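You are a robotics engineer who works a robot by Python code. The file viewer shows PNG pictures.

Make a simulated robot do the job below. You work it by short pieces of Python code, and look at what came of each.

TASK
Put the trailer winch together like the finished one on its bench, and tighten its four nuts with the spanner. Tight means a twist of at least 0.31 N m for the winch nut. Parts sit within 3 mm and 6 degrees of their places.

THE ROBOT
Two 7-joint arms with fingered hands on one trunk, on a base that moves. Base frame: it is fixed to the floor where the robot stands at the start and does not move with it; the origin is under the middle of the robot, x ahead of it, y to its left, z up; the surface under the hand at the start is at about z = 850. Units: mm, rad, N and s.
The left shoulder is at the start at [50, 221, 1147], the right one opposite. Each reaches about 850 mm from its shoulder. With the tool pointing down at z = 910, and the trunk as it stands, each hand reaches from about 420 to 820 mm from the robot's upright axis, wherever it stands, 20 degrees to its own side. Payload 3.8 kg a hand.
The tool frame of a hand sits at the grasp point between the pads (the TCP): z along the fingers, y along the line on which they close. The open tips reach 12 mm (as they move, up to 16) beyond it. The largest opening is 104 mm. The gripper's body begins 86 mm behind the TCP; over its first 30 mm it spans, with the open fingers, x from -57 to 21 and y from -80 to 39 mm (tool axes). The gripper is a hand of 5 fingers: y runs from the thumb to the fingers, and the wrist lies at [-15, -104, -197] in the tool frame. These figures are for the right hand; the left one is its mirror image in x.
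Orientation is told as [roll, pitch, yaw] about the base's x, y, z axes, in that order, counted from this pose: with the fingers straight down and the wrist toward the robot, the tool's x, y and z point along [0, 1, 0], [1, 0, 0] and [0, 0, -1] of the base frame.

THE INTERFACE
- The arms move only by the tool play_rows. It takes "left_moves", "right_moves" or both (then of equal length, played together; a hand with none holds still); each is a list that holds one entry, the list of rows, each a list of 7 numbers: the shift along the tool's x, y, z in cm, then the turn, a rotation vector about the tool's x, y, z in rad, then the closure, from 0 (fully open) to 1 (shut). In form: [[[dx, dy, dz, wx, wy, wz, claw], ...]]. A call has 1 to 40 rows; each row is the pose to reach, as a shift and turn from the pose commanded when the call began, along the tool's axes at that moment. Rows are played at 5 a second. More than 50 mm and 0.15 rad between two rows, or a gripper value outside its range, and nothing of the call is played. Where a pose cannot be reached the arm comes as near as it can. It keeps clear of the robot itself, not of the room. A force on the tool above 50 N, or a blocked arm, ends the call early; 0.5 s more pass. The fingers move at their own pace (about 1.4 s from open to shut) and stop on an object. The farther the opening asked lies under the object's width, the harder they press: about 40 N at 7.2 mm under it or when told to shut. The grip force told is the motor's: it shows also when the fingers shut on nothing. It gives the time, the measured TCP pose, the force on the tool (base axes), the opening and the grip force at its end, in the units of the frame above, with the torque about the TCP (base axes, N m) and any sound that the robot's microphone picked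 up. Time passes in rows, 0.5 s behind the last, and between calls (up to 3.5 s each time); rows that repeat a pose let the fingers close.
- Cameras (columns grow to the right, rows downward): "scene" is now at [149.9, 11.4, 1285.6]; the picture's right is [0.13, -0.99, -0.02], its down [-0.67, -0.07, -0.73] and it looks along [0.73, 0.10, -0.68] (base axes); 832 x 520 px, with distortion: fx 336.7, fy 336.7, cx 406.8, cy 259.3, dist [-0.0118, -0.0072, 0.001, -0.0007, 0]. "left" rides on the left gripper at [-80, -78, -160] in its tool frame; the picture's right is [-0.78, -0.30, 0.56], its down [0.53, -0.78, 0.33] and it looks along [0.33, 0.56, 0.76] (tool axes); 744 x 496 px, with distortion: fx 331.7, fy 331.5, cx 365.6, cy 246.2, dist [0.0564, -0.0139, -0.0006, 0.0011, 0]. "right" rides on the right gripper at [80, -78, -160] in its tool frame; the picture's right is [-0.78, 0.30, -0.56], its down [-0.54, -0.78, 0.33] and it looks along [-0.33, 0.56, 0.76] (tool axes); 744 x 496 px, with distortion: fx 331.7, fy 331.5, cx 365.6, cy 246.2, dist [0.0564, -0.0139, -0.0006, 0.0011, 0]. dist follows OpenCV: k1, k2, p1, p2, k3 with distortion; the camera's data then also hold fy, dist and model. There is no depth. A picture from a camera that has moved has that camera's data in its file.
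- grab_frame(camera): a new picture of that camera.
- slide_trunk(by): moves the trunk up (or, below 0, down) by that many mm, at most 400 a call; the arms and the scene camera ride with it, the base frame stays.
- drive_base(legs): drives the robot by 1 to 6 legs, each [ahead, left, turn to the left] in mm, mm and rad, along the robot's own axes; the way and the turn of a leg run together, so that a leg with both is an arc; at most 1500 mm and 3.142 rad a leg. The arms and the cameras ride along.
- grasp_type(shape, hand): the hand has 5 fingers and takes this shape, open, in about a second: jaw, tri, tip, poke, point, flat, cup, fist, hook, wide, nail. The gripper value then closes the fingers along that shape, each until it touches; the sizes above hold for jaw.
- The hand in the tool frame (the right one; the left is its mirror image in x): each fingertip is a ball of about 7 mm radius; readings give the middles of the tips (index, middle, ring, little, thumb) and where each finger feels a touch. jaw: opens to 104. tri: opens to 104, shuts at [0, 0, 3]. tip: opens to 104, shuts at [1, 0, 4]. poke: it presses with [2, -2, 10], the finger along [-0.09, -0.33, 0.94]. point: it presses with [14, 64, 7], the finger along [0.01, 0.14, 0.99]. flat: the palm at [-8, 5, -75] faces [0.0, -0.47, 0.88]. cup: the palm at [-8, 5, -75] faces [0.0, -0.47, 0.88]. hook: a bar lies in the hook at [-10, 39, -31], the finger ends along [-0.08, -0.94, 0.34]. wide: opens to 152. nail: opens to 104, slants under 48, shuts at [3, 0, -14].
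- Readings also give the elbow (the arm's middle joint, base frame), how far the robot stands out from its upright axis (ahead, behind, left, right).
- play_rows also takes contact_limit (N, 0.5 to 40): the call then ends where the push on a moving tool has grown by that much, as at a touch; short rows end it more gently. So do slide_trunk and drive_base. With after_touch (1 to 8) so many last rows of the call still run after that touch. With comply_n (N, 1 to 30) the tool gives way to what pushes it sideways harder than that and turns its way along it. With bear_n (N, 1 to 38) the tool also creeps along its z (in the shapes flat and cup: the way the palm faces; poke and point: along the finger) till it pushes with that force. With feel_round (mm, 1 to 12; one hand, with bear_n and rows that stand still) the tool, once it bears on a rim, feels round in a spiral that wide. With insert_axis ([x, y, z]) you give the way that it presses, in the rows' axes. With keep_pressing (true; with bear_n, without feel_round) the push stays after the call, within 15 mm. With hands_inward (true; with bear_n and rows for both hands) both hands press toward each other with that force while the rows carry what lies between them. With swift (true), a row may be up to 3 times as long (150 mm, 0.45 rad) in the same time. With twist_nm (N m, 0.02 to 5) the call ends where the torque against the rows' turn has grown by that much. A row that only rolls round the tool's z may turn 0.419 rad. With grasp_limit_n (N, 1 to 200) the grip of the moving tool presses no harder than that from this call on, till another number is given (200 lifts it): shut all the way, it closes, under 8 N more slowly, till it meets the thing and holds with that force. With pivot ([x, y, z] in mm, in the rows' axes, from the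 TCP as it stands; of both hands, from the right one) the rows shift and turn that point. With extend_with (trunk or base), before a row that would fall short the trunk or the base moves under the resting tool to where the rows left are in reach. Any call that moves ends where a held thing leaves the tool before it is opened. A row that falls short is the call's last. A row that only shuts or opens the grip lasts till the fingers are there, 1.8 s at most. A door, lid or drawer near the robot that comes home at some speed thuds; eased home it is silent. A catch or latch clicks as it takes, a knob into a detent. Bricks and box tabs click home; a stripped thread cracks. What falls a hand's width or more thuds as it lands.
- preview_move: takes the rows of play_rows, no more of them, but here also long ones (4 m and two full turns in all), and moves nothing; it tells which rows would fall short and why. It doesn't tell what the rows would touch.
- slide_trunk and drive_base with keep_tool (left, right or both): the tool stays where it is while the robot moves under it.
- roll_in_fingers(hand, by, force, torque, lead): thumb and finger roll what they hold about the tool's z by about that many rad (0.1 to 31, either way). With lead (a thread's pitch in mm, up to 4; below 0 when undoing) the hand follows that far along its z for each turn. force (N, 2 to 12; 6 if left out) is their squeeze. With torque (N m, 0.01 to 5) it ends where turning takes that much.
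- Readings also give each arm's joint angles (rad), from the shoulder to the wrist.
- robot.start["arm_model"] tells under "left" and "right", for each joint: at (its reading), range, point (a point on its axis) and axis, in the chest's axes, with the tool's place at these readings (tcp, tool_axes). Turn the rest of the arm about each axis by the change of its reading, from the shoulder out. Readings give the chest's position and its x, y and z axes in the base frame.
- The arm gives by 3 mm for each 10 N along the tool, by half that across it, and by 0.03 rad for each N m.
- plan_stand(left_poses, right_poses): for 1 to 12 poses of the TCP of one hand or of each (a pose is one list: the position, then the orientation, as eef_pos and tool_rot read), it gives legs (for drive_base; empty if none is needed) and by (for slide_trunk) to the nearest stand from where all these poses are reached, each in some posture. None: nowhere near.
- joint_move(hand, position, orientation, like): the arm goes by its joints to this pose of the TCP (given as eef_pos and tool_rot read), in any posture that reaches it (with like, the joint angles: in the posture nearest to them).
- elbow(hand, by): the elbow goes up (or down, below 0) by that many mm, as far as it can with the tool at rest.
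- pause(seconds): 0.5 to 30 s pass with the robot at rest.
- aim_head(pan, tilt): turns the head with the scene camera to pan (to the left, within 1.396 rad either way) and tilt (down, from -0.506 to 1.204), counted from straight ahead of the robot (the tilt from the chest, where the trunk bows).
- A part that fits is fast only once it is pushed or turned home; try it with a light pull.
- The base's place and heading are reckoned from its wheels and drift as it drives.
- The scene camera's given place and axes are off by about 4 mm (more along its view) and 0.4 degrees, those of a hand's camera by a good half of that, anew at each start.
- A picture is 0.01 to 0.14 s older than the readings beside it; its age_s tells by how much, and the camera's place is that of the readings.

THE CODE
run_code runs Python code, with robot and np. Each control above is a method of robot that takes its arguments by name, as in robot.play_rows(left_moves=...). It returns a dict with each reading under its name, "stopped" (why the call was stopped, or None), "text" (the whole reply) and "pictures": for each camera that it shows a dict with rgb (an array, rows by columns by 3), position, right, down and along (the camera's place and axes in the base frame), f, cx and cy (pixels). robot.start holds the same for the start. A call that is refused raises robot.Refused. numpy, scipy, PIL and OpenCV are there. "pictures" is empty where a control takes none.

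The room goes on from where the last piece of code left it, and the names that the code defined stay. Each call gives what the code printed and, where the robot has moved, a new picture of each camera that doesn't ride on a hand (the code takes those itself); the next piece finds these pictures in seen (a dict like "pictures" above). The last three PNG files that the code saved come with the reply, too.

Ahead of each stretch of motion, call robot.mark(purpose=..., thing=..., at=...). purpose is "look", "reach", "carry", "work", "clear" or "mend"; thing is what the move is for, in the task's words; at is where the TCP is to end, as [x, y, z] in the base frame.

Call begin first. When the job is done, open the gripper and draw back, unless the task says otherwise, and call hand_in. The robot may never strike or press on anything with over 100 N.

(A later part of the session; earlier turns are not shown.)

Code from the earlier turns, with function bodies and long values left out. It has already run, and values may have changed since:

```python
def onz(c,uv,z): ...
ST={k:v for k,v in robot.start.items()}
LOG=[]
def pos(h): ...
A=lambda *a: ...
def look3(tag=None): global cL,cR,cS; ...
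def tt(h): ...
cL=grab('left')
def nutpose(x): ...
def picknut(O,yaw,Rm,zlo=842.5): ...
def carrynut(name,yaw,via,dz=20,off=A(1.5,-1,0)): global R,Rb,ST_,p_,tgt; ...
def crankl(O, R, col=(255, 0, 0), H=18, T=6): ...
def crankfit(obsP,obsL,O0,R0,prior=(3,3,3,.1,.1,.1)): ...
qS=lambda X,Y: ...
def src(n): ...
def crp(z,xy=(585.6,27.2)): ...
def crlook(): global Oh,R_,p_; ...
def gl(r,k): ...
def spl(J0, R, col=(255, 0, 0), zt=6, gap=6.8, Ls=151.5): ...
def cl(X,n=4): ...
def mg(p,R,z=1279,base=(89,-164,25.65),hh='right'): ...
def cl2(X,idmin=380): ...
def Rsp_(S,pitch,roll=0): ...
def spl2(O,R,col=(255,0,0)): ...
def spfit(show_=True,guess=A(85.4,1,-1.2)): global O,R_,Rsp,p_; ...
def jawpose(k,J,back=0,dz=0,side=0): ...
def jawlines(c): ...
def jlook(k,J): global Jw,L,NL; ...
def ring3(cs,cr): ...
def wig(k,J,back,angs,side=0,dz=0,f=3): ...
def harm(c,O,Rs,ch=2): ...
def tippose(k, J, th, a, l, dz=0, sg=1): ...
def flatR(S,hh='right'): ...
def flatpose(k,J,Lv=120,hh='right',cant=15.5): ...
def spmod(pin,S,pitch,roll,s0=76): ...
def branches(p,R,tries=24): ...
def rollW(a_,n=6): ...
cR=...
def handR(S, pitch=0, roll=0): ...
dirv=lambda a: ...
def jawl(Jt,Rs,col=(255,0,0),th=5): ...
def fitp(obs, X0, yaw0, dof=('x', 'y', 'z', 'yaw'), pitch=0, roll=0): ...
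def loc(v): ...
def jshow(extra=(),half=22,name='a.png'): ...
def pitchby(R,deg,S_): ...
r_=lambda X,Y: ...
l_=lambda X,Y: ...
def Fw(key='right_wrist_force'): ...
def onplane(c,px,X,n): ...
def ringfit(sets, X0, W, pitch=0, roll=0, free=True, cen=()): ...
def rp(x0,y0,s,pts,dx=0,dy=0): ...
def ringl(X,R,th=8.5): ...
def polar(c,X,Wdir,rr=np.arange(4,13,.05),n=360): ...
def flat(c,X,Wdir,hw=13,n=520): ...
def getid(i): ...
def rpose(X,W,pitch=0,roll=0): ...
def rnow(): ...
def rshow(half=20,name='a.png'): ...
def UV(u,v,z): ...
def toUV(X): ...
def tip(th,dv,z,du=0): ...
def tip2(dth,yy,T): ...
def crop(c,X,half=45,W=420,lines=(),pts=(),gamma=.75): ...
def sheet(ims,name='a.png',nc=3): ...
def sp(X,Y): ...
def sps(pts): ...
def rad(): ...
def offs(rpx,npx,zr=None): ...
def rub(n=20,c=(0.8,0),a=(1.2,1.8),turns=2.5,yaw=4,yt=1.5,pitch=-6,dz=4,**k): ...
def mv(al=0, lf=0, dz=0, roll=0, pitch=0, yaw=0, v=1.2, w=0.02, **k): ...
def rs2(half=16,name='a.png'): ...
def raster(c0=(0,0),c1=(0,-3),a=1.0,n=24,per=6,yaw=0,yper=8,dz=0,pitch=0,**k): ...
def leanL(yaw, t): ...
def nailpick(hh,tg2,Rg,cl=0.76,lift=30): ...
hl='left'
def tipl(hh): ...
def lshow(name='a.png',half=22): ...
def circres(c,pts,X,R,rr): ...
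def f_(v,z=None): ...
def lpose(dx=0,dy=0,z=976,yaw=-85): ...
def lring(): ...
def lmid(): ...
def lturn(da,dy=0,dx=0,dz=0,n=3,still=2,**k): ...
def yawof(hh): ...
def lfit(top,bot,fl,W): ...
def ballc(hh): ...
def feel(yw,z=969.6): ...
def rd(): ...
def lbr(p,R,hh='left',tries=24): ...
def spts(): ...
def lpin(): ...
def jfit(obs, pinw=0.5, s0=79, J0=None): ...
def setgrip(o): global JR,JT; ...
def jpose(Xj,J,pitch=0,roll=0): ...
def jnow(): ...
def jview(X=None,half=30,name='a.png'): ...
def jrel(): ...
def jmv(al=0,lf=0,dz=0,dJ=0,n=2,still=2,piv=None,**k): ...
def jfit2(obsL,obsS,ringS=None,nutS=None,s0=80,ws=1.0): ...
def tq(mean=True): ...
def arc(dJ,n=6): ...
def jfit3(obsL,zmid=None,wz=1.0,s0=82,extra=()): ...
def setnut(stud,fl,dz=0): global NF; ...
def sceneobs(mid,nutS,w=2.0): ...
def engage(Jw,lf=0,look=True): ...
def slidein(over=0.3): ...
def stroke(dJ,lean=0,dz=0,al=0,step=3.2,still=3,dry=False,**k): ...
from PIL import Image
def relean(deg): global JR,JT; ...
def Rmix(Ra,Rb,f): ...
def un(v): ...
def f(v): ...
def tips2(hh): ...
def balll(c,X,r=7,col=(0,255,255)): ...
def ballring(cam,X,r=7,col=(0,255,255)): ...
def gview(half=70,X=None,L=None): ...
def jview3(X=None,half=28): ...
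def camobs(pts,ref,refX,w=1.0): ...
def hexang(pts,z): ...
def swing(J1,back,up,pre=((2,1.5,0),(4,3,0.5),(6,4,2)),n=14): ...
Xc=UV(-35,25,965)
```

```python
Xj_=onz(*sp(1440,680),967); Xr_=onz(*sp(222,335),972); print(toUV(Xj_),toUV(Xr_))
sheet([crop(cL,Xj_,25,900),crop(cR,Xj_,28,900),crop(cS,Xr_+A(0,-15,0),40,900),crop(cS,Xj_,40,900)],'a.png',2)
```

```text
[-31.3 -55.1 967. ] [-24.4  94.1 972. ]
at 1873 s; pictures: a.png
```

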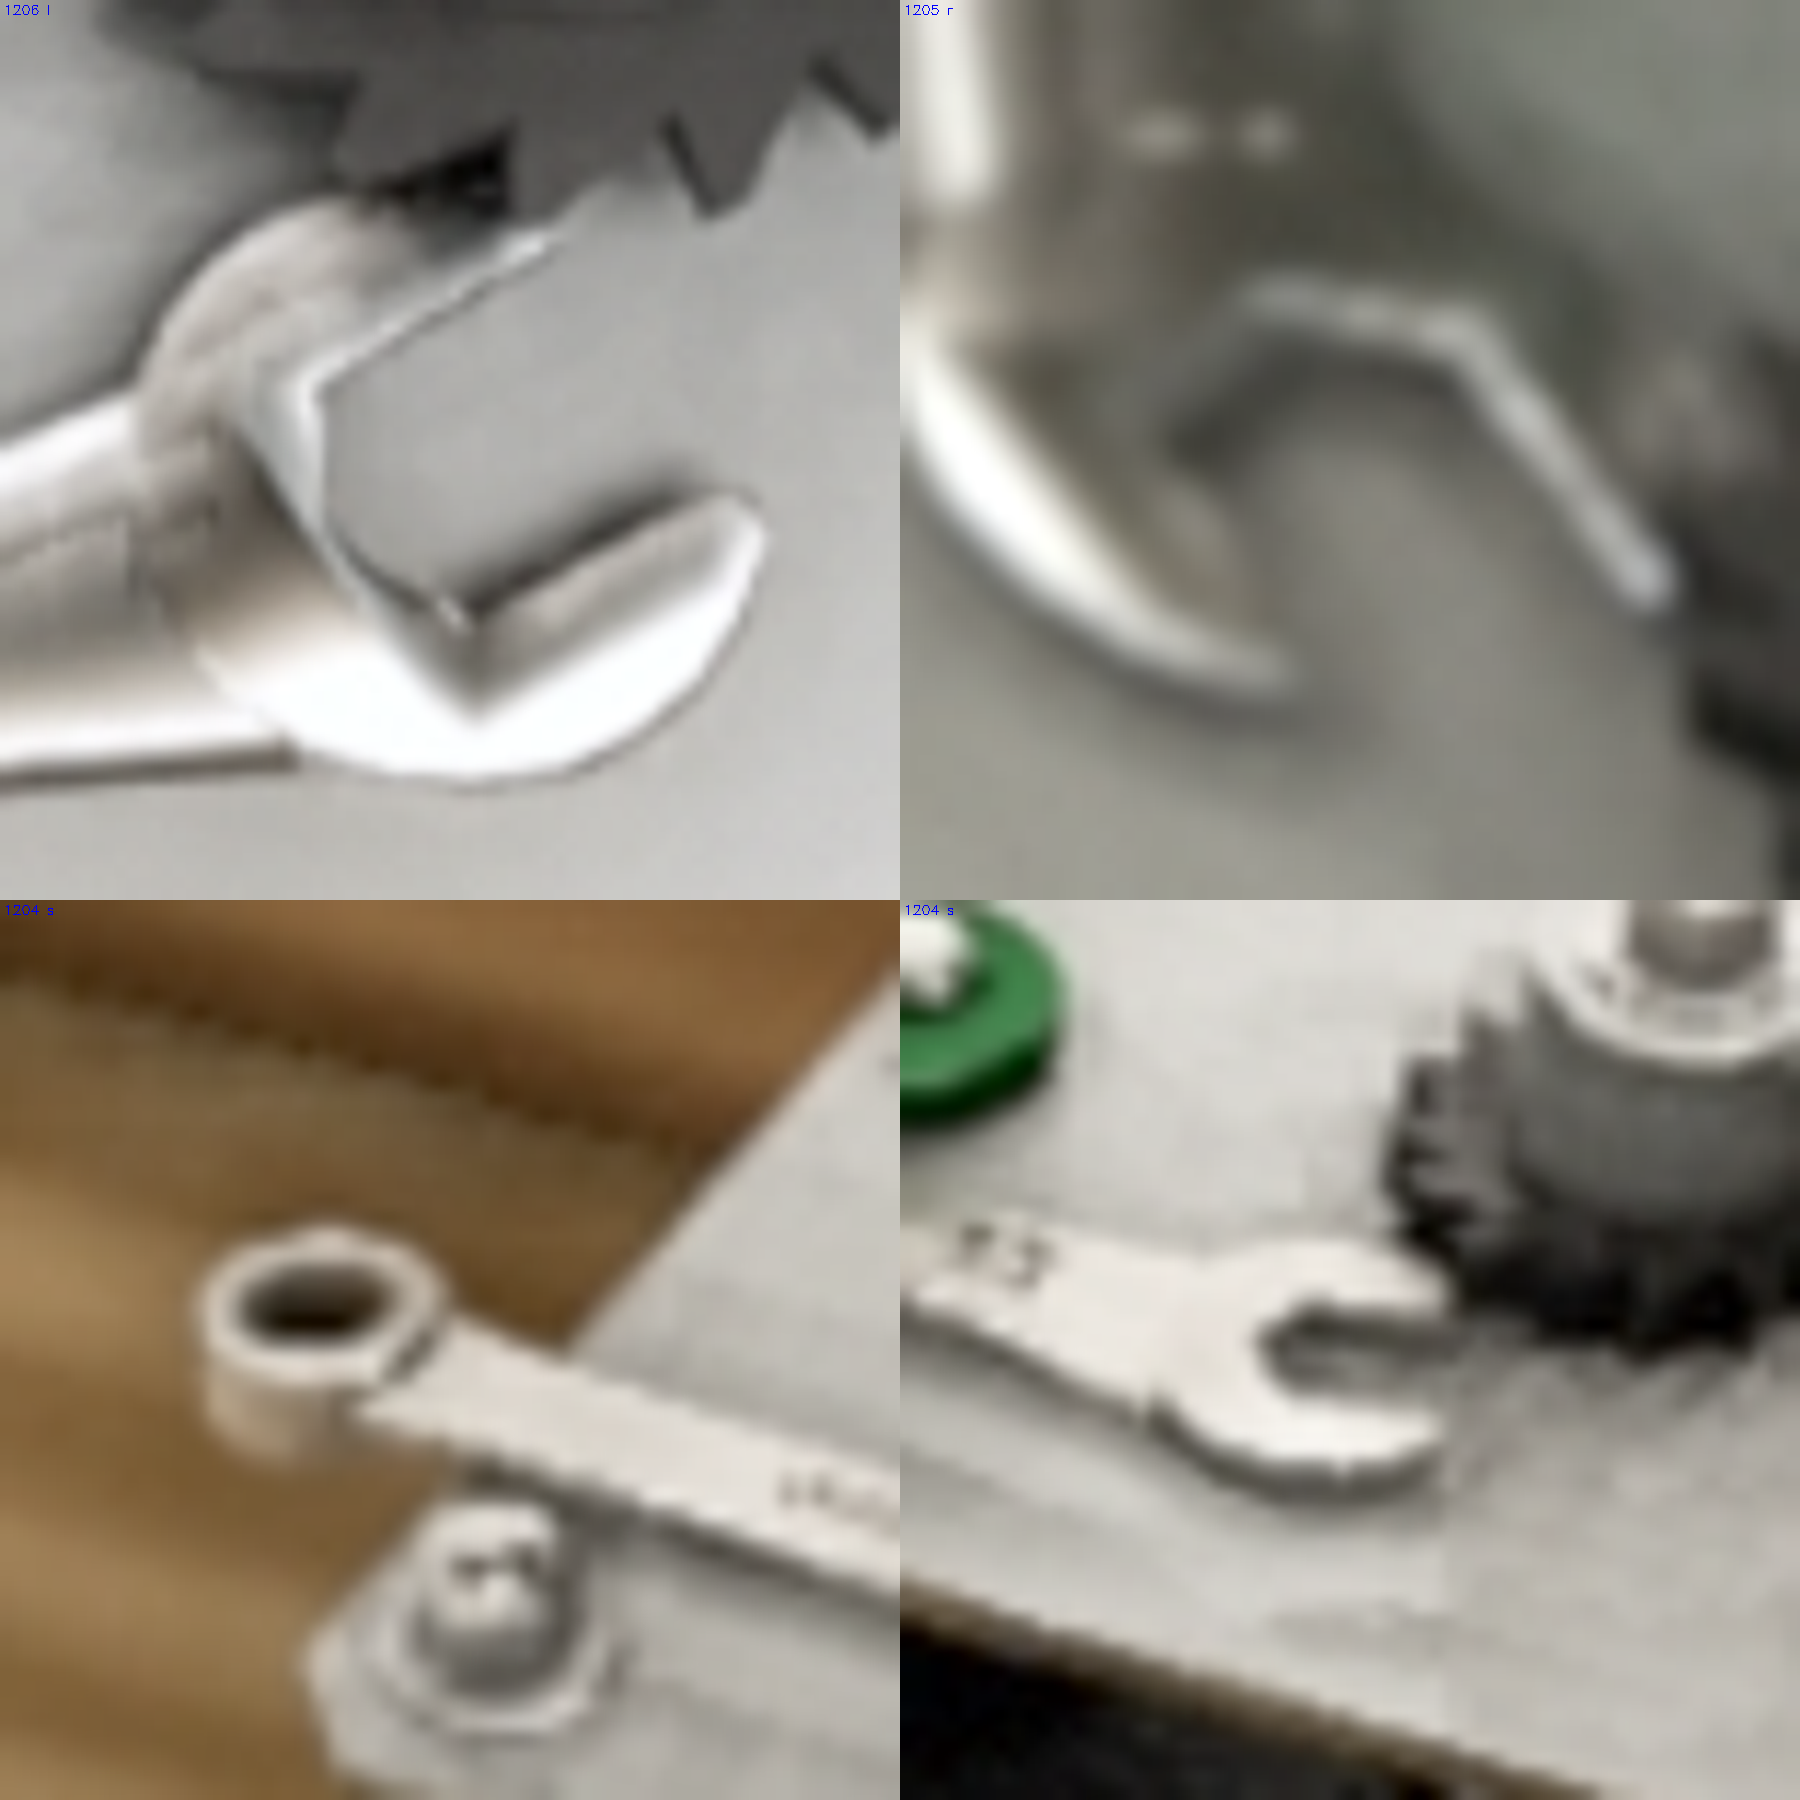

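```python
print(LOG[-1].keys())
def fmt(t): return None if t is None else [round(x,0) for x in t]
prev=None
for i,e in enumerate(LOG):
    if e.get('time',0)<1330: continue
    out=[]
    for hh in ('right','left'):
        w=e.get(hh+'_gripper_width'); f_=e.get(hh+'_gripper_force')
        if f_ is not None and f_>2:
            t=e.get(hh+'_touch') or [None]*5; p=e.get(hh+'_eef_pos')
            out.append('%s %s w%.1f f%.0f z%.0f i%s m%s t%s'%(hh[0],e.get(hh+'_shape'),w,f_,p[2],fmt(t[0]),fmt(t[1]),fmt(t[4])))
    if out: print(round(e['time']),' | '.join(out),(e.get('stopped') or '')[25:60])
```

```text
d): the force on the tool change
1549 r tri w0.9 f11 z951 i[6.0, -3.0, -4.0] m[-8.0, 1.0, 3.0] t[3.0, -5.0, -4.0] 
1550 r tri w0.2 f11 z950 i[7.0, 16.0, -44.0] mNone tNone 
1566 r nail w8.5 f5 z844 i[3.0, 6.0, -10.0] mNone t[3.0, -8.0, -11.0] 
1568 r nail w7.5 f5 z873 i[2.0, 5.0, -10.0] mNone t[3.0, -8.0, -9.0] 
1571 r nail w5.8 f5 z976 i[4.0, 4.0, -12.0] mNone t[3.0, -9.0, -7.0] 
1575 r nail w5.8 f5 z982 i[5.0, 4.0, -12.0] mNone t[3.0, -9.0, -8.0] 
1576 r nail w5.8 f5 z978 i[4.0, 4.0, -12.0] mNone t[3.0, -9.0, -7.0] 
1578 r nail w5.8 f5 z968 i[4.0, 4.0, -12.0] mNone t[3.0, -9.0, -7.0] 
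1583 r nail w5.9 f5 z972 i[3.0, 4.0, -10.0] mNone t[1.0, -9.0, -7.0] 
1584 r nail w5.9 f5 z973 i[4.0, 4.0, -11.0] mNone t[2.0, -9.0, -8.0] 
1586 r nail w0.0 f2 z974 iNone mNone tNone and): the held thing left the tool;
1588 r nail w0.0 f5 z974 iNone mNone tNone 
1599 l nail w15.3 f7 z889 i[0.0, 10.0, -7.0] mNone t[-2.0, -11.0, -10.0] 
1605 l nail w14.2 f6 z855 i[-6.0, 9.0, -7.0] mNone t[-6.0, -12.0, -8.0] 
1607 l nail w14.3 f7 z848 i[-5.0, 9.0, -7.0] mNone t[-6.0, -13.0, -8.0] nd): the force on the tool changed 
1621 r nail w7.4 f5 z844 i[2.0, 5.0, -10.0] mNone t[3.0, -8.0, -11.0] 
1622 r nail w6.7 f6 z874 i[1.0, 4.0, -10.0] mNone t[2.0, -9.0, -9.0] 
1628 r nail w6.6 f5 z975 i[1.0, 4.0, -10.0] mNone t[2.0, -9.0, -8.0] 
1631 r nail w6.7 f5 z960 i[2.0, 4.0, -10.0] mNone t[1.0, -9.0, -8.0] hand): the force on the tool change
1640 l nail w15.4 f8 z963 i[-1.0, 10.0, -11.0] mNone t[-4.0, -9.0, -15.0] 
1642 l nail w15.4 f8 z964 i[-1.0, 10.0, -11.0] mNone t[-4.0, -9.0, -15.0] 
1643 l nail w15.8 f8 z963 i[-0.0, 10.0, -12.0] mNone t[-4.0, -9.0, -16.0] 
1660 l nail w14.7 f8 z958 i[-4.0, 10.0, -15.0] mNone t[-3.0, -10.0, -14.0] 
1661 l nail w14.8 f8 z959 i[-3.0, 11.0, -15.0] mNone t[-3.0, -10.0, -15.0] 
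1662 l nail w14.8 f8 z960 i[-2.0, 10.0, -15.0] mNone t[-3.0, -9.0, -15.0] 
1663 l nail w14.9 f8 z959 i[-2.0, 11.0, -14.0] mNone t[-3.0, -8.0, -16.0] 
1664 l nail w15.9 f8 z959 i[-3.0, 13.0, -14.0] mNone t[-3.0, -7.0, -16.0] 
1665 l nail w16.0 f8 z959 i[-3.0, 11.0, -15.0] mNone t[-3.0, -8.0, -16.0] 
1666 l nail w15.6 f9 z959 i[-3.0, 12.0, -14.0] mNone t[-3.0, -8.0, -15.0] 
1667 l nail w15.6 f9 z958 i[-4.0, 11.0, -12.0] mNone t[-3.0, -8.0, -16.0] 
1668 l nail w15.2 f8 z959 i[-2.0, 9.0, -11.0] mNone t[-3.0, -8.0, -15.0] 
1670 l nail w15.2 f8 z959 i[-3.0, 10.0, -12.0] mNone t[-3.0, -10.0, -16.0] 
1672 l nail w14.4 f8 z959 i[-3.0, 10.0, -12.0] mNone t[-2.0, -9.0, -17.0] and): the force on the tool changed
1674 l nail w14.3 f8 z958 i[-3.0, 10.0, -11.0] mNone t[-1.0, -9.0, -16.0] 
1675 r nail w22.3 f7 z952 i[0.0, 13.0, -9.0] mNone t[3.0, -16.0, -14.0] | l nail w11.9 f8 z961 i[-4.0, 10.0, -13.0] mNone t[-3.0, -9.0, -17.0] 
1677 l nail w11.8 f8 z962 iNone mNone tNone 
1684 l nail w12.4 f3 z956 i[-2.0, 8.0, -8.0] mNone t[-2.0, -9.0, -9.0] 
1685 l nail w11.8 f4 z956 i[-3.0, 8.0, -10.0] mNone t[-3.0, -8.0, -8.0] 
1687 l nail w10.1 f4 z956 i[-3.0, 7.0, -11.0] mNone t[-2.0, -8.0, -8.0] 
1690 l nail w9.9 f3 z956 i[-3.0, 6.0, -12.0] mNone t[-2.0, -8.0, -15.0] 
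1691 l nail w9.5 f4 z956 i[-3.0, 6.0, -11.0] mNone t[-2.0, -8.0, -16.0] 
1692 l nail w9.2 f4 z956 i[-5.0, 6.0, -13.0] mNone t[-2.0, -7.0, -13.0] 
1693 l nail w10.0 f5 z957 i[-4.0, 6.0, -11.0] mNone t[-2.0, -8.0, -13.0] 
1694 l nail w10.8 f4 z957 i[-2.0, 6.0, -11.0] mNone t[-3.0, -9.0, -12.0] 
1706 l nail w0.2 f5 z955 i[-4.0, -1.0, -10.0] mNone t[-3.0, -8.0, -10.0] 
1743 l nail w26.2 f5 z853 iNone mNone tNone 
1747 l nail w8.9 f5 z843 i[-3.0, 7.0, -12.0] mNone t[-3.0, -8.0, -12.0] 
1749 l nail w8.0 f5 z868 i[-4.0, 4.0, -11.0] mNone t[-2.0, -10.0, -8.0] 
1751 l nail w7.5 f5 z846 i[-3.0, 6.0, -9.0] mNone t[0.0, -7.0, -9.0] nd): the force on the tool changed 
1756 l nail w8.3 f5 z843 i[-4.0, 6.0, -11.0] mNone t[-3.0, -9.0, -12.0] 
1758 l nail w6.7 f5 z861 i[-3.0, 5.0, -10.0] mNone t[-2.0, -8.0, -8.0] 
1760 l nail w6.7 f6 z913 i[-4.0, 5.0, -10.0] mNone t[-2.0, -8.0, -8.0] 
1763 l nail w6.7 f5 z963 i[-5.0, 4.0, -11.0] mNone t[-2.0, -9.0, -9.0] 
1764 l nail w7.0 f5 z962 i[-3.0, 5.0, -10.0] mNone t[-0.0, -8.0, -8.0] nd): the force on the tool changed 
1765 l nail w7.0 f5 z964 i[-4.0, 5.0, -9.0] mNone t[-1.0, -7.0, -8.0] 
1766 l nail w7.0 f5 z964 i[-2.0, 5.0, -8.0] mNone t[1.0, -8.0, -8.0] 
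1767 l nail w7.1 f5 z963 i[-1.0, 5.0, -9.0] mNone t[0.0, -8.0, -8.0] 
1768 l nail w7.1 f5 z971 i[-2.0, 6.0, -10.0] mNone t[-0.0, -9.0, -8.0] 
1770 l nail w7.1 f5 z961 i[-3.0, 5.0, -9.0] mNone t[0.0, -8.0, -8.0] 
1770 l nail w7.1 f5 z958 i[-2.0, 6.0, -9.0] mNone t[0.0, -9.0, -8.0] 
1773 l nail w7.7 f6 z959 i[-1.0, 5.0, -10.0] mNone t[-3.0, -9.0, -9.0] 
1774 l nail w6.9 f6 z958 i[-4.0, 4.0, -9.0] mNone t[1.0, -10.0, -7.0] 
1776 l nail w7.0 f5 z956 i[-4.0, 4.0, -9.0] mNone t[0.0, -9.0, -7.0] 
1777 l nail w7.3 f5 z958 i[-4.0, 4.0, -9.0] mNone t[-1.0, -10.0, -7.0] 
1778 l nail w7.3 f6 z957 i[-4.0, 4.0, -9.0] mNone t[-1.0, -9.0, -7.0] 
1779 l nail w6.9 f5 z957 i[-3.0, 4.0, -10.0] mNone t[-1.0, -9.0, -7.0] 
1781 l nail w6.9 f5 z959 i[-2.0, 4.0, -10.0] mNone t[-1.0, -10.0, -7.0] 
1782 l nail w6.9 f5 z957 i[-3.0, 4.0, -10.0] mNone t[-0.0, -8.0, -7.0] 
1784 l nail w6.9 f5 z958 i[-2.0, 5.0, -9.0] mNone t[-1.0, -9.0, -8.0] 
1786 l nail w6.8 f5 z959 i[-2.0, 4.0, -9.0] mNone t[-0.0, -9.0, -7.0] 
1787 l nail w6.8 f5 z959 i[-1.0, 4.0, -9.0] mNone t[-2.0, -9.0, -7.0] 
1789 l nail w6.7 f5 z957 i[-0.0, 5.0, -9.0] mNone t[-1.0, -9.0, -7.0] 
1790 l nail w6.7 f5 z958 i[-0.0, 4.0, -8.0] mNone t[-0.0, -9.0, -7.0] 
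1791 l nail w6.9 f5 z958 i[-2.0, 4.0, -10.0] mNone t[-1.0, -8.0, -9.0] 
1792 l nail w7.1 f5 z959 i[-2.0, 4.0, -10.0] mNone t[-1.0, -8.0, -8.0] nd): the force on the tool changed 
1793 l nail w7.6 f5 z957 i[-2.0, 5.0, -10.0] mNone t[-2.0, -8.0, -8.0] 
1795 l nail w7.6 f5 z959 i[-2.0, 4.0, -9.0] mNone t[-1.0, -8.0, -8.0] 
1798 l nail w7.2 f5 z970 i[-2.0, 5.0, -9.0] mNone t[-0.0, -8.0, -8.0] 
1801 l nail w7.2 f5 z971 i[-2.0, 5.0, -10.0] mNone t[-1.0, -8.0, -8.0] 
1803 l nail w7.5 f4 z959 i[-1.0, 6.0, -9.0] mNone t[-2.0, -8.0, -8.0] 
1804 l nail w7.6 f5 z956 i[-2.0, 5.0, -9.0] mNone t[-1.0, -8.0, -8.0] 
1806 l nail w7.2 f5 z956 i[-2.0, 5.0, -9.0] mNone t[0.0, -8.0, -8.0] 
1810 l nail w7.2 f5 z958 i[0.0, 4.0, -10.0] mNone t[-1.0, -10.0, -7.0] 
1811 l nail w7.2 f5 z959 i[-1.0, 4.0, -9.0] mNone t[-3.0, -9.0, -8.0] 
1813 l nail w7.3 f5 z957 i[-1.0, 4.0, -10.0] mNone t[-3.0, -8.0, -8.0] 
1817 l nail w7.9 f5 z966 i[-1.0, 5.0, -9.0] mNone t[-3.0, -8.0, -7.0] 
1819 l nail w7.9 f4 z960 i[-2.0, 5.0, -9.0] mNone t[-3.0, -8.0, -9.0] 
1819 l nail w7.9 f6 z957 i[-2.0, 5.0, -8.0] mNone t[-3.0, -8.0, -7.0] 
1821 l nail w7.9 f5 z957 i[-1.0, 5.0, -8.0] mNone t[-3.0, -8.0, -8.0] nd): the force on the tool changed 
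1822 l nail w7.9 f5 z958 i[-1.0, 5.0, -8.0] mNone t[-2.0, -8.0, -8.0] 
1828 l nail w7.1 f5 z956 i[-0.0, 4.0, -9.0] mNone t[-4.0, -9.0, -8.0] 
1829 l nail w7.8 f5 z957 i[-2.0, 6.0, -9.0] mNone t[-4.0, -8.0, -8.0] 
1831 l nail w7.8 f5 z972 i[-3.0, 5.0, -10.0] mNone t[-2.0, -7.0, -8.0] 
1835 l nail w0.0 f2 z1002 iNone mNone tNone and): the held thing left the tool;
1842 l nail w7.6 f5 z912 i[-4.0, 6.0, -12.0] mNone t[-2.0, -7.0, -10.0] 
1846 l nail w5.4 f5 z1003 i[-3.0, 4.0, -12.0] mNone t[-3.0, -9.0, -6.0] 
1850 l nail w5.4 f5 z997 i[-3.0, 5.0, -12.0] mNone t[-3.0, -8.0, -7.0] 
1852 l nail w5.4 f5 z992 i[-4.0, 3.0, -12.0] mNone t[-1.0, -9.0, -7.0] 
1852 l nail w5.4 f5 z989 i[-3.0, 5.0, -12.0] mNone t[-2.0, -9.0, -8.0] 
1855 l nail w5.4 f5 z989 i[-3.0, 5.0, -12.0] mNone t[-6.0, -9.0, -7.0] 
1862 l nail w5.4 f5 z988 i[-3.0, 3.0, -11.0] mNone t[1.0, -9.0, -6.0] 
1862 l nail w5.4 f4 z988 i[-3.0, 2.0, -11.0] mNone t[-0.0, -9.0, -6.0] 
1863 l nail w5.9 f5 z988 i[-3.0, 5.0, -12.0] mNone t[-0.0, -8.0, -8.0] 
1865 l nail w5.9 f5 z997 i[-2.0, 5.0, -11.0] mNone t[0.0, -8.0, -7.0] 
1869 l nail w5.9 f5 z998 i[-3.0, 4.0, -12.0] mNone t[-2.0, -8.0, -7.0] 
1871 l nail w5.9 f6 z993 i[-3.0, 5.0, -12.0] mNone t[-3.0, -8.0, -7.0] 
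1873 l nail w0.5 f5 z992 iNone mNone tNone nd): the held thing left the tool;
at 1873 s; pictures: none, as the robot has not moved
```

```python
def hist(t0,t1):
    last=None
    for i,e in enumerate(LOG):
        if not(t0<=e.get('time',0)<t1): continue
        out=[]
        for hh in ('right','left'):
            w=e.get(hh+'_gripper_width'); f_=e.get(hh+'_gripper_force')
            if f_ is not None and f_>2:
                t=e.get(hh+'_touch') or [None]*5; p=e.get(hh+'_eef_pos')
                out.append('%s %s w%.1f f%.0f z%.0f i%s m%s t%s'%(hh[0],e.get(hh+'_shape'),w,f_,p[2],fmt(t[0]),fmt(t[1]),fmt(t[4])))
        if out: print(round(e['time']),' | '.join(out).replace('.0,',',').replace('.0]',']').replace('None','-'),(e.get('stopped') or '')[30:55])
hist(1330,1552)
```

```text
1360 r nail w3.8 f4 z997 i[1, 2, -9] m- t[2, -6, -16] 
1363 r nail w3.5 f4 z997 i[1, 2, -9] m- t[1, -6, -15] 
1372 r nail w8.8 f5 z843 i[4, 6, -11] m- t[2, -8, -12] 
1375 r nail w6.8 f6 z980 i[2, 6, -10] m- t[2, -9, -9] 
1377 r nail w4.1 f16 z962 i[4, 2, -10] m- t[3, -9, -6] 
1381 r nail w3.0 f16 z869 i[3, 3, -12] m- t[1, -8, -6] 
1383 r nail w3.3 f16 z856 i[4, 6, -10] m- t[1, -7, -8]  the force on the tool ch
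1388 r tri w28.3 f3 z875 i- m- t- 
1392 r tri w3.7 f18 z863 i[8, 6, -15] m- t- 
1399 r tri w10.8 f5 z865 i[9, 6, 4] m[-9, 6, 5] t[0, -7, 2] 
1400 r tri w10.1 f6 z896 i[9, 6, 4] m[-9, 7, 4] t[-0, -8, 3] 
1403 r tri w10.4 f5 z971 i[9, 6, 4] m[-9, 6, 4] t[0, -8, 3] 
1405 r tri w10.4 f5 z972 i[8, 7, 4] m[-9, 5, 3] t[0, -7, 4]  the force on the tool ch
1407 r tri w10.5 f5 z969 i[8, 7, 3] m[-8, 6, 4] t[-0, -8, 3]  the force on the tool ch
1409 r tri w10.5 f5 z970 i[8, 6, 4] m[-9, 6, 3] t[0, -7, 2] 
1410 r tri w8.1 f5 z970 i[7, 7, 4] m[-9, 6, 4] t[0, -7, 3] 
1412 r tri w8.0 f5 z973 i[9, 6, 4] m[-8, 5, 5] t[0, -8, 3] 
1414 r tri w9.7 f5 z973 i[8, 6, 4] m[-9, 7, 4] t[-0, -7, 3] 
1417 r tri w9.7 f5 z970 i[9, 7, 5] m[-9, 7, 4] t[1, -6, 3] 
1418 r tri w9.8 f5 z978 i[9, 7, 4] m[-9, 6, 4] t[-0, -7, 3] 
1432 r nail w9.8 f5 z845 i[2, 7, -10] m- t[3, -8, -12] 
1434 r nail w7.1 f5 z879 i[0, 4, -8] m- t[2, -9, -8] 
1437 r nail w7.3 f5 z878 i[1, 4, -8] m- t[2, -9, -9] 
1441 r nail w6.9 f5 z984 i[-1, 4, -8] m- t[2, -9, -8] 
1444 r nail w7.4 f5 z955 i[-0, 5, -8] m- t[2, -9, -8]  the force on the tool ch
1457 r tri w0.2 f7 z964 i[8, 0, 5] m[-9, 0, 4] t[-1, -5, 3] 
1458 r tri w0.2 f20 z964 i[8, 0, 4] m[-13, -1, 3] t[-2, -4, 4] 
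1460 r tri w0.2 f20 z986 i[7, 1, 5] m[-6, -0, 3] t[-0, -5, 3] 
1460 r tri w0.2 f20 z986 i[7, 1, 5] m[-5, -1, 3] t[-0, -5, 3] 
1461 r tri w0.2 f20 z986 i[7, 1, 4] m[-5, -1, 3] t[0, -5, 3] 
1461 r tri w0.2 f20 z986 i[9, 1, 4] m[-10, -1, 3] t[-1, -5, 3] 
1462 r tri w0.2 f21 z986 i[8, 0, 4] m[-8, -1, 2] t[-2, -5, 3] 
1462 r tri w0.2 f20 z986 i[7, 1, 5] m[-9, -0, 3] t[-3, -4, 4] 
1463 r tri w0.2 f20 z986 i[7, 1, 4] m[-9, -2, 4] t[-2, -4, 2] 
1463 r tri w0.2 f20 z986 i[9, -1, 4] m[-11, 0, 3] t[-3, -5, 3] 
1464 r tri w0.2 f20 z986 i[9, -0, 3] m[-9, -1, 3] t[-3, -5, 3] 
1464 r tri w0.2 f20 z986 i[9, -2, 3] m[-8, 0, 3] t[-3, -5, 3] 
1465 r tri w0.2 f20 z986 i[10, -1, 3] m[-10, -0, 4] t[-4, -5, 3] 
1465 r tri w0.2 f20 z986 i[8, -1, 4] m[-8, -2, 3] t[-3, -5, 3] 
1466 r tri w0.2 f11 z986 i[9, 0, 4] m[-13, -2, 2] t[-2, -6, 3] 
1467 r tri w0.2 f11 z986 i[9, -0, 4] m[-9, -2, 2] t[-2, -6, 3] 
1467 r tri w0.2 f12 z986 i[9, 0, 4] m[-8, -2, 3] t[-2, -6, 3] 
1468 r tri w0.2 f11 z986 i[9, -0, 5] m[-8, -2, 3] t[-2, -6, 3] 
1468 r tri w0.2 f11 z986 i[9, 0, 4] m[-8, -1, 4] t[-3, -5, 3] 
1469 r tri w0.2 f11 z986 i[9, 0, 4] m[-8, -2, 2] t[-2, -6, 3] 
1469 r tri w0.2 f12 z986 i[9, 0, 5] m[-8, -2, 2] t[-2, -6, 3] 
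1470 r tri w0.2 f11 z986 i[8, -0, 3] m[-8, -2, 3] t[-2, -6, 3] 
1470 r tri w0.2 f11 z986 i[9, -0, 4] m[-8, -1, 3] t[-2, -6, 3] 
1473 r tri w0.2 f11 z987 i[9, 1, 4] m[-8, -2, 3] t[-1, -6, 3] 
1475 r tri w0.2 f11 z966 i[8, -0, 4] m[-8, -2, 3] t[-2, -5, 3] 
1476 r tri w0.2 f11 z966 i[9, -0, 4] m[-8, -2, 3] t[-2, -4, 3] 
1478 r tri w0.2 f11 z965 i[9, -0, 4] m[-9, -2, 3] t[-2, -6, 4]  the force on the tool ch
1479 r tri w0.2 f11 z966 i[10, -0, 4] m[-9, -2, 2] t[-2, -4, 3] 
1481 r tri w0.2 f11 z977 i[9, -1, 3] m[-9, -2, 4] t[-2, -4, 3] 
1483 r tri w0.2 f11 z962 i[9, -0, 4] m[-10, -0, 3] t[-3, -5, 3] 
1485 r tri w0.2 f11 z970 i[8, -1, 4] m[-9, 0, 3] t[-2, -5, 3] 
1486 r tri w0.2 f11 z968 i[9, -1, 3] m[-10, 1, 2] t[-2, -5, 2] 
1487 r tri w0.2 f11 z969 i[8, -2, 4] m[-8, -0, 2] t[-2, -5, 4] 
1488 r tri w0.2 f12 z969 i[8, -0, 4] m[-8, 0, 4] t[-1, -4, 4] 
1489 r tri w0.2 f11 z970 i[9, -1, 4] m[-8, 0, 3] t[-1, -6, 4] 
1490 r tri w0.2 f11 z970 i[9, -2, 4] m[-8, 0, 3] t[-1, -6, 4] 
1493 r tri w0.2 f12 z964 i[8, -0, 4] m[-8, -1, 3] t[0, -5, 2] 
1494 r tri w0.2 f11 z966 i[8, -0, 4] m[-7, -1, 3] t[-1, -6, 3] 
1496 r tri w0.2 f11 z966 i[9, -0, 4] m[-8, -1, 3] t[-1, -5, 4] 
1497 r tri w0.2 f12 z968 i[9, -0, 4] m[-8, -2, 3] t[-1, -6, 4] 
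1498 r tri w0.2 f11 z966 i[9, 0, 4] m[-7, -1, 3] t[-1, -5, 4] 
1500 r tri w0.2 f11 z966 i[8, -0, 4] m[-8, -2, 3] t[-2, -5, 4] 
1501 r tri w0.2 f11 z967 i- m- t- 
1512 l nail w9.3 f5 z844 i[-2, 6, -9] m- t[-4, -8, -11] 
1514 l nail w8.2 f5 z877 i[-0, 4, -7] m- t[-2, -8, -9] 
1522 l nail w8.1 f5 z978 i[2, 5, -8] m- t[-1, -8, -9] 
1525 l nail w8.2 f5 z957 i[1, 5, -9] m- t[-1, -9, -9] the force on the tool cha
1538 r tri w1.9 f7 z962 i[8, 2, 4] m[-9, 2, 3] t[0, -4, 3] 
1538 r tri w1.4 f11 z962 i[8, 1, 2] m[-8, 2, 3] t[-0, -4, 3] 
1540 r tri w1.3 f11 z976 i[10, 0, 4] m[-8, 0, 3] t[-1, -2, 3] 
1542 r tri w1.1 f11 z981 i[9, 3, -2] m[-8, 0, 3] t[-1, -3, 1] 
1546 r tri w0.4 f11 z935 i[4, -4, 1] m[-10, 4, 4] t[-1, -6, 1] : the force on the tool c
1549 r tri w0.9 f11 z951 i[6, -3, -4] m[-8, 1, 3] t[3, -5, -4] 
1550 r tri w0.2 f11 z950 i[7, 16, -44] m- t-
at 1873 s; pictures: none, as the robot has not moved
```

```python
import io,contextlib
b_=io.StringIO()
with contextlib.redirect_stdout(b_): hist(400,1000)
ls=b_.getvalue().split('\n'); print(len(ls)); print('\n'.join(ls[::2])[:9000])
```

```text
158
400 r nail w5.8 f5 z866 i[2, 4, -10] m- t[3, -9, -8] 
410 r nail w4.2 f7 z924 i[4, 4, -11] m- t[2, -9, -7] 
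416 l tri w0.0 f12 z926 i[-7, 2, 5] m[8, 2, 3] t[0, -2, 1] 
419 l tri w0.0 f20 z1040 i[-7, 2, 5] m[9, 2, 2] t[-1, -2, 2] 
423 l tri w0.0 f20 z1049 i[-6, 1, 4] m[10, 3, 3] t[1, -2, 2] 
428 l tri w0.0 f20 z1008 i[-7, 0, 4] m[8, 3, 3] t[0, -4, 4] 
432 l tri w0.0 f20 z1035 i[-7, 1, 3] m[8, 2, 3] t[-0, -3, 3] the force on the tool cha
437 l tri w0.0 f20 z1002 i[-7, -0, 4] m[10, 1, 4] t[0, -3, 2] 
439 l tri w0.0 f20 z996 i[-8, -0, 4] m[10, 1, 2] t[-0, -4, 2] 
444 l tri w0.0 f20 z994 i[-7, 1, 4] m[8, 4, 4] t[0, -2, 2] the force on the tool cha
448 l tri w0.0 f20 z996 i[-7, 2, -0] m[10, 6, 4] t[-2, -1, 2] 
454 l tri w0.0 f20 z991 i[-4, 1, -6] m[10, 6, 4] t[1, -1, 1]  the force on the tool ch
458 l tri w0.0 f20 z943 i[-6, 4, -7] m[8, 4, 3] t[1, -0, 2] 
469 l tip w0.0 f16 z937 i- m- t- 
478 l tri w0.0 f3 z938 i[-9, 1, 5] m[5, 1, 4] t[-1, -2, 3] 
483 l tri w0.2 f4 z938 i[-8, 2, 4] m[6, 2, 4] t[-2, -2, 1] 
487 l tri w1.1 f3 z937 i[-9, 2, 4] m[6, 2, 4] t[0, -3, 1] 
491 l tri w0.6 f11 z992 i[-9, 4, 4] m[7, 1, 4] t[-1, -3, 1] 
502 l tri w0.4 f11 z992 i[-6, 6, 3] m- t- 
506 l tri w0.4 f11 z993 i[-5, 6, 3] m- t- 
511 r tri w0.2 f12 z948 i[10, 2, 4] m[-8, -1, 4] t[0, -4, 2] | l tri w0.4 f11 z993 i[-7, 6, 3] m[5, 18, 1] t- 
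517 r tri w0.1 f12 z906 i[10, 0, 5] m[-8, -0, 4] t[-0, -4, 3] 
520 r tri w0.7 f12 z906 i[9, -0, 4] m[-9, 0, 4] t[0, -4, 3] 
523 r tri w0.0 f18 z906 i[7, 0, 4] m[-8, 1, 4] t[-0, -4, 3] | l tri w1.3 f18 z973 i[-10, 1, 4] m[10, 1, 3] t[-1, -5, 3] 
525 r tri w0.2 f18 z908 i[7, -0, 4] m[-10, -1, 4] t[2, -5, 3] | l tri w0.9 f18 z976 i[-9, 1, 4] m[10, 1, 5] t[0, -4, 2] 
527 r tri w0.2 f17 z907 i[9, -0, 4] m[-7, 1, 4] t[1, -4, 3] | l tri w0.0 f18 z979 i[-9, 0, 4] m[7, 1, 4] t[-1, -5, 3] 
529 r tri w0.3 f11 z906 i[9, 0, 5] m[-9, 0, 3] t[-0, -4, 3] | l tri w0.0 f10 z975 i[-8, 1, 3] m[9, 3, 4] t[-0, -4, 4] 
532 r tri w0.5 f10 z906 i[9, 0, 3] m[-9, 0, 4] t[-1, -5, 3] | l tri w0.0 f7 z982 i[-9, 0, 5] m[8, -2, 3] t[-1, -6, -2] 
534 r tri w0.4 f11 z906 i[8, -0, 4] m[-9, -0, 4] t[-1, -5, 4] | l tri w0.0 f7 z982 i[-8, -2, 4] m[8, -1, 3] t[-1, -7, -2] 
536 r tri w0.1 f10 z904 i[9, 0, 4] m[-9, 0, 4] t[-1, -4, 4] | l tri w0.0 f10 z982 i[-7, -1, 4] m[9, -1, 4] t[-0, -4, 1] 
537 r tri w0.1 f10 z903 i[8, 1, 4] m[-9, -1, 3] t[-2, -5, 3] | l tri w0.0 f10 z977 i[-8, 1, 4] m[10, -1, 3] t[1, -5, 1] 
540 r tri w0.1 f10 z904 i[8, -1, 4] m[-8, -1, 3] t[-0, -5, 4] | l tri w0.0 f10 z972 i[-8, 0, 4] m[9, -1, 4] t[1, -5, 2] 
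542 r tri w1.1 f10 z904 i[9, 0, 4] m[-9, 0, 3] t[-1, -5, 3] | l tri w0.0 f11 z973 i[-8, -0, 5] m[9, -0, 2] t[1, -5, 1] 
547 r tri w1.5 f10 z906 i[9, -1, 4] m[-10, -0, 4] t[-0, -4, 3] | l tri w0.0 f11 z957 i[-8, -0, 2] m[7, -1, 3] t[0, -5, 2] 
549 r tri w1.5 f10 z908 i[9, 1, 4] m[-9, -1, 3] t[3, -4, 2] | l tri w0.0 f11 z961 i[-8, 1, 4] m[7, 1, 3] t[-1, -3, 1] 
551 r tri w0.5 f14 z910 i[9, 1, 4] m[-9, 1, 4] t[0, -4, 3] | l tri w0.0 f11 z965 i[-7, 1, 5] m[7, 1, 3] t[-1, -3, 1] 
553 r tri w0.6 f14 z910 i[9, 1, 4] m[-9, -1, 4] t[0, -4, 4] | l tri w0.0 f11 z968 i[-7, 1, 2] m[8, 2, 3] t[-1, -4, 2] 
555 r tri w0.2 f10 z906 i[8, 1, 4] m[-8, -0, 4] t[-1, -4, 3] | l tri w0.0 f11 z964 i[-7, 1, 2] m[7, 1, 4] t[-0, -2, 1] 
562 l tri w0.0 f12 z870 i[-6, 2, 3] m[4, 3, 2] t[-1, -2, 2] 
572 l tri w0.0 f10 z418 i[-7, 2, 2] m- t[-1, -3, 2] 
576 r tri w1.0 f11 z353 i[9, 0, 4] m[-7, -1, 3] t[-0, -5, 2] | l tri w0.0 f11 z418 i[-6, 1, 2] m- t[-1, -3, 2] 
582 r tri w0.4 f11 z353 i[9, -1, 4] m[-9, -0, 4] t[0, -4, 1] | l tri w0.8 f11 z429 i[-10, 2, 4] m[8, 2, 4] t[-1, -4, 3] 
587 l tri w1.4 f11 z428 i[-9, 2, 3] m[8, 2, 4] t[-0, -4, 3] 
595 l tri w0.5 f11 z138 i[-9, 2, 4] m[9, 1, 3] t[-0, -4, 2] 
600 l tri w1.5 f11 z76 i[-9, 3, 3] m[7, 3, 2] t[-1, -2, 4] 
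603 l tri w1.4 f11 z130 i[-8, 4, 4] m[8, 3, 4] t[-0, -3, 4] 
609 l tri w0.7 f12 z75 i[-8, 3, 3] m[8, 2, 4] t[-1, -3, 5] 
614 l tri w1.3 f11 z107 i[-8, 3, 2] m[10, 4, 3] t[0, -3, 4] 
620 l tri w1.4 f11 z266 i[-8, 1, 3] m[10, 3, 3] t[0, -4, 4] 
627 l tri w1.1 f11 z267 i[-7, 1, 3] m[8, 4, 3] t[-0, -4, 4] 
633 r tri w1.3 f15 z108 i[7, 1, 3] m[-11, 7, 3] t[-0, -2, 4] | l tri w1.8 f10 z280 i[-9, 0, 4] m[9, 1, 2] t[-0, -4, 3] 
643 r tri w1.9 f15 z207 i[7, 1, 4] m[-9, 1, 4] t[-1, -3, 2] | l tri w1.5 f10 z367 i[-9, 1, 4] m[8, 2, 3] t[1, -3, 2] 
660 r tri w0.0 f15 z206 i[9, 2, 5] m[-9, 2, 3] t[1, -1, 3] | l tri w1.3 f11 z367 i[-8, 2, 4] m[8, 2, 4] t[-0, -4, 3] 
664 r tri w0.0 f6 z183 i[8, 1, 4] m[-10, 2, 4] t[-0, -2, 2] | l tri w1.3 f12 z367 i[-8, 2, 3] m[8, 2, 4] t[-0, -3, 3] 
673 r tri w0.0 f16 z570 i[8, 1, 4] m[-8, 3, 3] t[0, -2, 3] | l tri w1.6 f11 z497 i[-9, 2, 4] m[8, 2, 4] t[0, -3, 3] 
700 r tri w0.0 f16 z1164 i[7, 1, 4] m[-10, 3, 4] t[0, -3, 3] | l tri w1.9 f11 z1058 i[-8, 2, 4] m[8, 3, 3] t[0, -3, 3] 
715 r tri w0.0 f16 z1181 i[8, 1, 4] m[-9, 2, 4] t[0, -2, 2] | l tri w0.9 f11 z975 i[-9, 2, 4] m[8, 2, 4] t[1, -3, 3] 
723 r tri w0.0 f16 z1182 i[9, 2, 5] m[-9, 3, 4] t[1, -2, 3] 
730 r tri w0.0 f16 z1216 i[9, 1, 5] m[-9, 3, 4] t[1, -2, 3] 
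739 r tri w0.0 f16 z1056 i[8, 3, 2] m[-8, 4, 4] t[0, -1, 4] | l tri w0.0 f14 z1054 i[-8, 2, 3] m[9, 4, 3] t[1, -2, 4] 
747 r tri w0.0 f16 z980 i[9, 3, 3] m[-9, 3, 2] t[-0, -1, 4] | l tri w0.0 f14 z979 i[-8, 2, 4] m[8, 2, 2] t[-0, -2, 4] 
751 r tri w1.1 f16 z966 i[9, 2, 4] m[-10, 3, 2] t[-0, -2, 4] | l tri w0.0 f14 z963 i[-11, 2, 3] m[9, 2, 2] t[-1, -3, 3] 
781 l nail w22.6 f9 z999 i[-4, 14, -13] m- t[-2, -14, -16] 
788 l nail w22.0 f14 z954 i[-4, 15, -13] m- t[-1, -16, -13] 
794 l nail w24.1 f14 z958 i[-2, 14, -10] m- t[-3, -14, -10] 
817 l nail w25.4 f5 z842 i[-5, 15, -11] m- t[-2, -18, -14] 
826 l nail w24.9 f5 z968 i[-2, 15, -15] m- t[-2, -16, -13] 
842 l nail w34.0 f10 z1030 i[-0, 19, -8] m- t[-0, -21, -7] 
857 r nail w12.3 f7 z844 i[2, 9, -10] m- t[4, -10, -13] 
864 r nail w12.2 f7 z954 i[2, 8, -12] m- t[1, -10, -14] 
876 r nail w11.0 f7 z843 i[4, 8, -12] m- t[3, -8, -15] 
882 r nail w10.5 f7 z964 i[3, 7, -14] m- t[4, -8, -15]  the force on the tool ch
887 r nail w8.2 f5 z958 i[7, 4, -10] m- t[1, -4, -9] 
905 l nail w14.1 f10 z844 i[0, 8, -10] m- t[-0, -11, -13] 
913 l nail w13.7 f10 z850 i[-1, 8, -12] m- t[-2, -11, -12]  the force on the tool ch
919 l nail w13.6 f10 z846 i[-2, 8, -11] m- t[-2, -10, -12] 
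932 r nail w10.8 f3 z845 i[1, 6, -12] m- t[4, -7, -14] 
938 r nail w8.2 f3 z995 i[2, 6, -7] m- t[1, -8, -8] 
941 r nail w8.6 f3 z968 i[2, 7, -7] m- t[3, -7, -7]  the force on the tool ch
at 1873 s; pictures: none, as the robot has not moved
```

```python
for e in LOG:
    if e.get('time',0) and round(e['time']) in (1399,1403,1418,1457,1460,1475,1483,1500,1501,1538,1542,1546):
        print(round(e['time']),e['right_eef_pos'],e['right_tool_rot'],e['right_joint angles'],e['robot x, y, heading'],e['chest position'])
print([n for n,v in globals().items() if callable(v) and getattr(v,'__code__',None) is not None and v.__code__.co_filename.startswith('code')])
```

```text
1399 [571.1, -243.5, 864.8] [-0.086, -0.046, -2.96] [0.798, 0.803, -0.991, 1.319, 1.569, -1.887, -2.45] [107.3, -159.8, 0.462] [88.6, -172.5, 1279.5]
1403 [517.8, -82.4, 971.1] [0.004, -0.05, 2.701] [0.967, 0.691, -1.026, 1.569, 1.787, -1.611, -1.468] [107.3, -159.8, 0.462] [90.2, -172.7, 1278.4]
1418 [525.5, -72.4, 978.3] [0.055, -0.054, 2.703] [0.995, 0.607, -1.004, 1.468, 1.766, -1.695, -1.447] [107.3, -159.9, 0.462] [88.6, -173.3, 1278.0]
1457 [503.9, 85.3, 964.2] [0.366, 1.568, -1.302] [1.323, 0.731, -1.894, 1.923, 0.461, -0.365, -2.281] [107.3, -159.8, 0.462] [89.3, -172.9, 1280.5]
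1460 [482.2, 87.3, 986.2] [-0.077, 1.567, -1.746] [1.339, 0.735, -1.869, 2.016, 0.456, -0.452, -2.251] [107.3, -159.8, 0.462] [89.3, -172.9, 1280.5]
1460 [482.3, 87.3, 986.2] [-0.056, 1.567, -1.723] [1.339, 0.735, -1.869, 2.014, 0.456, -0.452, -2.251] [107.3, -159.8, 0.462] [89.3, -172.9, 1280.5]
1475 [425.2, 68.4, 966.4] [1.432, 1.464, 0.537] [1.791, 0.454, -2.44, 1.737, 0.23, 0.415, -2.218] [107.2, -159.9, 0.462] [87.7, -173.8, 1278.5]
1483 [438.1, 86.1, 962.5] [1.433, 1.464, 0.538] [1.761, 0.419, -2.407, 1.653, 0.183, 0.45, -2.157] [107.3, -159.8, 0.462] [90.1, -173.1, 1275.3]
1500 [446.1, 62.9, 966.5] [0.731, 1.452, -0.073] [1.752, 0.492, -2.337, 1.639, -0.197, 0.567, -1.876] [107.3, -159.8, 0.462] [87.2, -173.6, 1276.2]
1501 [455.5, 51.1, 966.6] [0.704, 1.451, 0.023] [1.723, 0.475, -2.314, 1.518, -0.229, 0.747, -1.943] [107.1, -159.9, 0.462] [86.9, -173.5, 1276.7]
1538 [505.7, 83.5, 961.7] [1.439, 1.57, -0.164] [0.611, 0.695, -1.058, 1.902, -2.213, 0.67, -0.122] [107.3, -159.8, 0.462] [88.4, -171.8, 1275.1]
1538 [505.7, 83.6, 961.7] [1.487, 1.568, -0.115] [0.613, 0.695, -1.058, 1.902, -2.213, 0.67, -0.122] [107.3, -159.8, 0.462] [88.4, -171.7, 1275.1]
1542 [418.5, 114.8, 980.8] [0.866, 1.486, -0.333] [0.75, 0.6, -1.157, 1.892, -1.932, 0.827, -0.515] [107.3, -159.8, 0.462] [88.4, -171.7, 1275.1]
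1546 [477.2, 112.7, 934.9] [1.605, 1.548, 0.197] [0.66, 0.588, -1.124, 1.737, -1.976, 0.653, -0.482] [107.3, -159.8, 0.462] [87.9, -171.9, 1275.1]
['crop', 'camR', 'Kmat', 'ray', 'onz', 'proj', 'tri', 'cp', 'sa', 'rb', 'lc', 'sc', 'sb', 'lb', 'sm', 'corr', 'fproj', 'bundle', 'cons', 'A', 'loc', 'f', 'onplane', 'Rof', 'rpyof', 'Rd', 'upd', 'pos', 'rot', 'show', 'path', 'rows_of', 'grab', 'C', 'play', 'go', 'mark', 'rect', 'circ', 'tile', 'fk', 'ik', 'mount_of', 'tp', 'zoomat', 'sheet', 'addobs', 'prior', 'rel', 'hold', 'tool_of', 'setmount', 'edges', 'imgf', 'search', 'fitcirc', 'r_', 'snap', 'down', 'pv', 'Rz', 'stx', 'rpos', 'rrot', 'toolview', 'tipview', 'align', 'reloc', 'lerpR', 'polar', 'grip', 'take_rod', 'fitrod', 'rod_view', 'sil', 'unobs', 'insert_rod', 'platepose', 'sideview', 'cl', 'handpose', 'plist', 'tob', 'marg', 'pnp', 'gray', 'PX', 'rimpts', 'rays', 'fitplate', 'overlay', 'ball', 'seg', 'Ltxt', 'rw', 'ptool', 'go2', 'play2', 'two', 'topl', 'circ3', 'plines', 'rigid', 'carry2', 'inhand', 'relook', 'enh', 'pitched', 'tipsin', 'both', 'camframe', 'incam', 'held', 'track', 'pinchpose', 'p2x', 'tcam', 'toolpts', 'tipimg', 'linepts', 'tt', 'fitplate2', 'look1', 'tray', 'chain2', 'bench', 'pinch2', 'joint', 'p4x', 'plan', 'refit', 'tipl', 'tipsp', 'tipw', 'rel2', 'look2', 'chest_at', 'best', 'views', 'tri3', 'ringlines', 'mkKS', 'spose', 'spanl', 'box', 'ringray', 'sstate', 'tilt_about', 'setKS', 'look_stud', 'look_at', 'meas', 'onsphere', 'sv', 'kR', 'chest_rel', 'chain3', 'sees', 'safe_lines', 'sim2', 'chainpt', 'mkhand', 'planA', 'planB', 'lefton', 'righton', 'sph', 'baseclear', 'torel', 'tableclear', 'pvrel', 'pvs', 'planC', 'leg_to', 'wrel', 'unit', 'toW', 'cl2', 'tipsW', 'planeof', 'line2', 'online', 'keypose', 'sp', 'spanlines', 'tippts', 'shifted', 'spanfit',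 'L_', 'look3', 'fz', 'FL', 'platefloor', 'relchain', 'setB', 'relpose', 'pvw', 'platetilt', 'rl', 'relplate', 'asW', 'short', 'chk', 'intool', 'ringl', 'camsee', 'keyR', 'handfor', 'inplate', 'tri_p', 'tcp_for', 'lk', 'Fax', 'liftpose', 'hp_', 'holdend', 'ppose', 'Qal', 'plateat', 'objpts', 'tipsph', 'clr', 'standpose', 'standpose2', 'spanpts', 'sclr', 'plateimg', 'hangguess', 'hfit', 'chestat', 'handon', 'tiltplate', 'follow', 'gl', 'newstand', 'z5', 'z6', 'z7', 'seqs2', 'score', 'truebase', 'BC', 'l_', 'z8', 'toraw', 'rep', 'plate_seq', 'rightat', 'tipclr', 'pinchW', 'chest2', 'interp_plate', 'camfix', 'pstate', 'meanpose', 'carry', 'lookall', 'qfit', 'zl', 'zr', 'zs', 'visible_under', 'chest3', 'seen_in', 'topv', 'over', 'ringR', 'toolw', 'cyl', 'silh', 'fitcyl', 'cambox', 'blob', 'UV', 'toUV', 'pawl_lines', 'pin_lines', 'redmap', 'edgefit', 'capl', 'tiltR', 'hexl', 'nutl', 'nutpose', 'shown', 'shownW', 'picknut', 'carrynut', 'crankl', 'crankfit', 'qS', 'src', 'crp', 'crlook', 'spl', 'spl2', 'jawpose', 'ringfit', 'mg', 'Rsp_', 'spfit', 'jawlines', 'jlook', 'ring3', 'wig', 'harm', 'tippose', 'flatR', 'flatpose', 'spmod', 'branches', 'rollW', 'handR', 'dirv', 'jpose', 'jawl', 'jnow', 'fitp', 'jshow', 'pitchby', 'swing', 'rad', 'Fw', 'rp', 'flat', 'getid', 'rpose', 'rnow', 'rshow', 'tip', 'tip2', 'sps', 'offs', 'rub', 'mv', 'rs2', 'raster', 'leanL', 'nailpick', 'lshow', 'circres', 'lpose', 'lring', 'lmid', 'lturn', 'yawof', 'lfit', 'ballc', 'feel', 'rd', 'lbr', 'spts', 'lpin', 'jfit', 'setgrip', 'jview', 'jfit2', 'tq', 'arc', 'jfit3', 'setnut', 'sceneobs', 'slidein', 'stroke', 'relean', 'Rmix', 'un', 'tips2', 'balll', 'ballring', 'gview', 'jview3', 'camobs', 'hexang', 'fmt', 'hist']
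at 1873 s; pictures: none, as the robot has not moved
```

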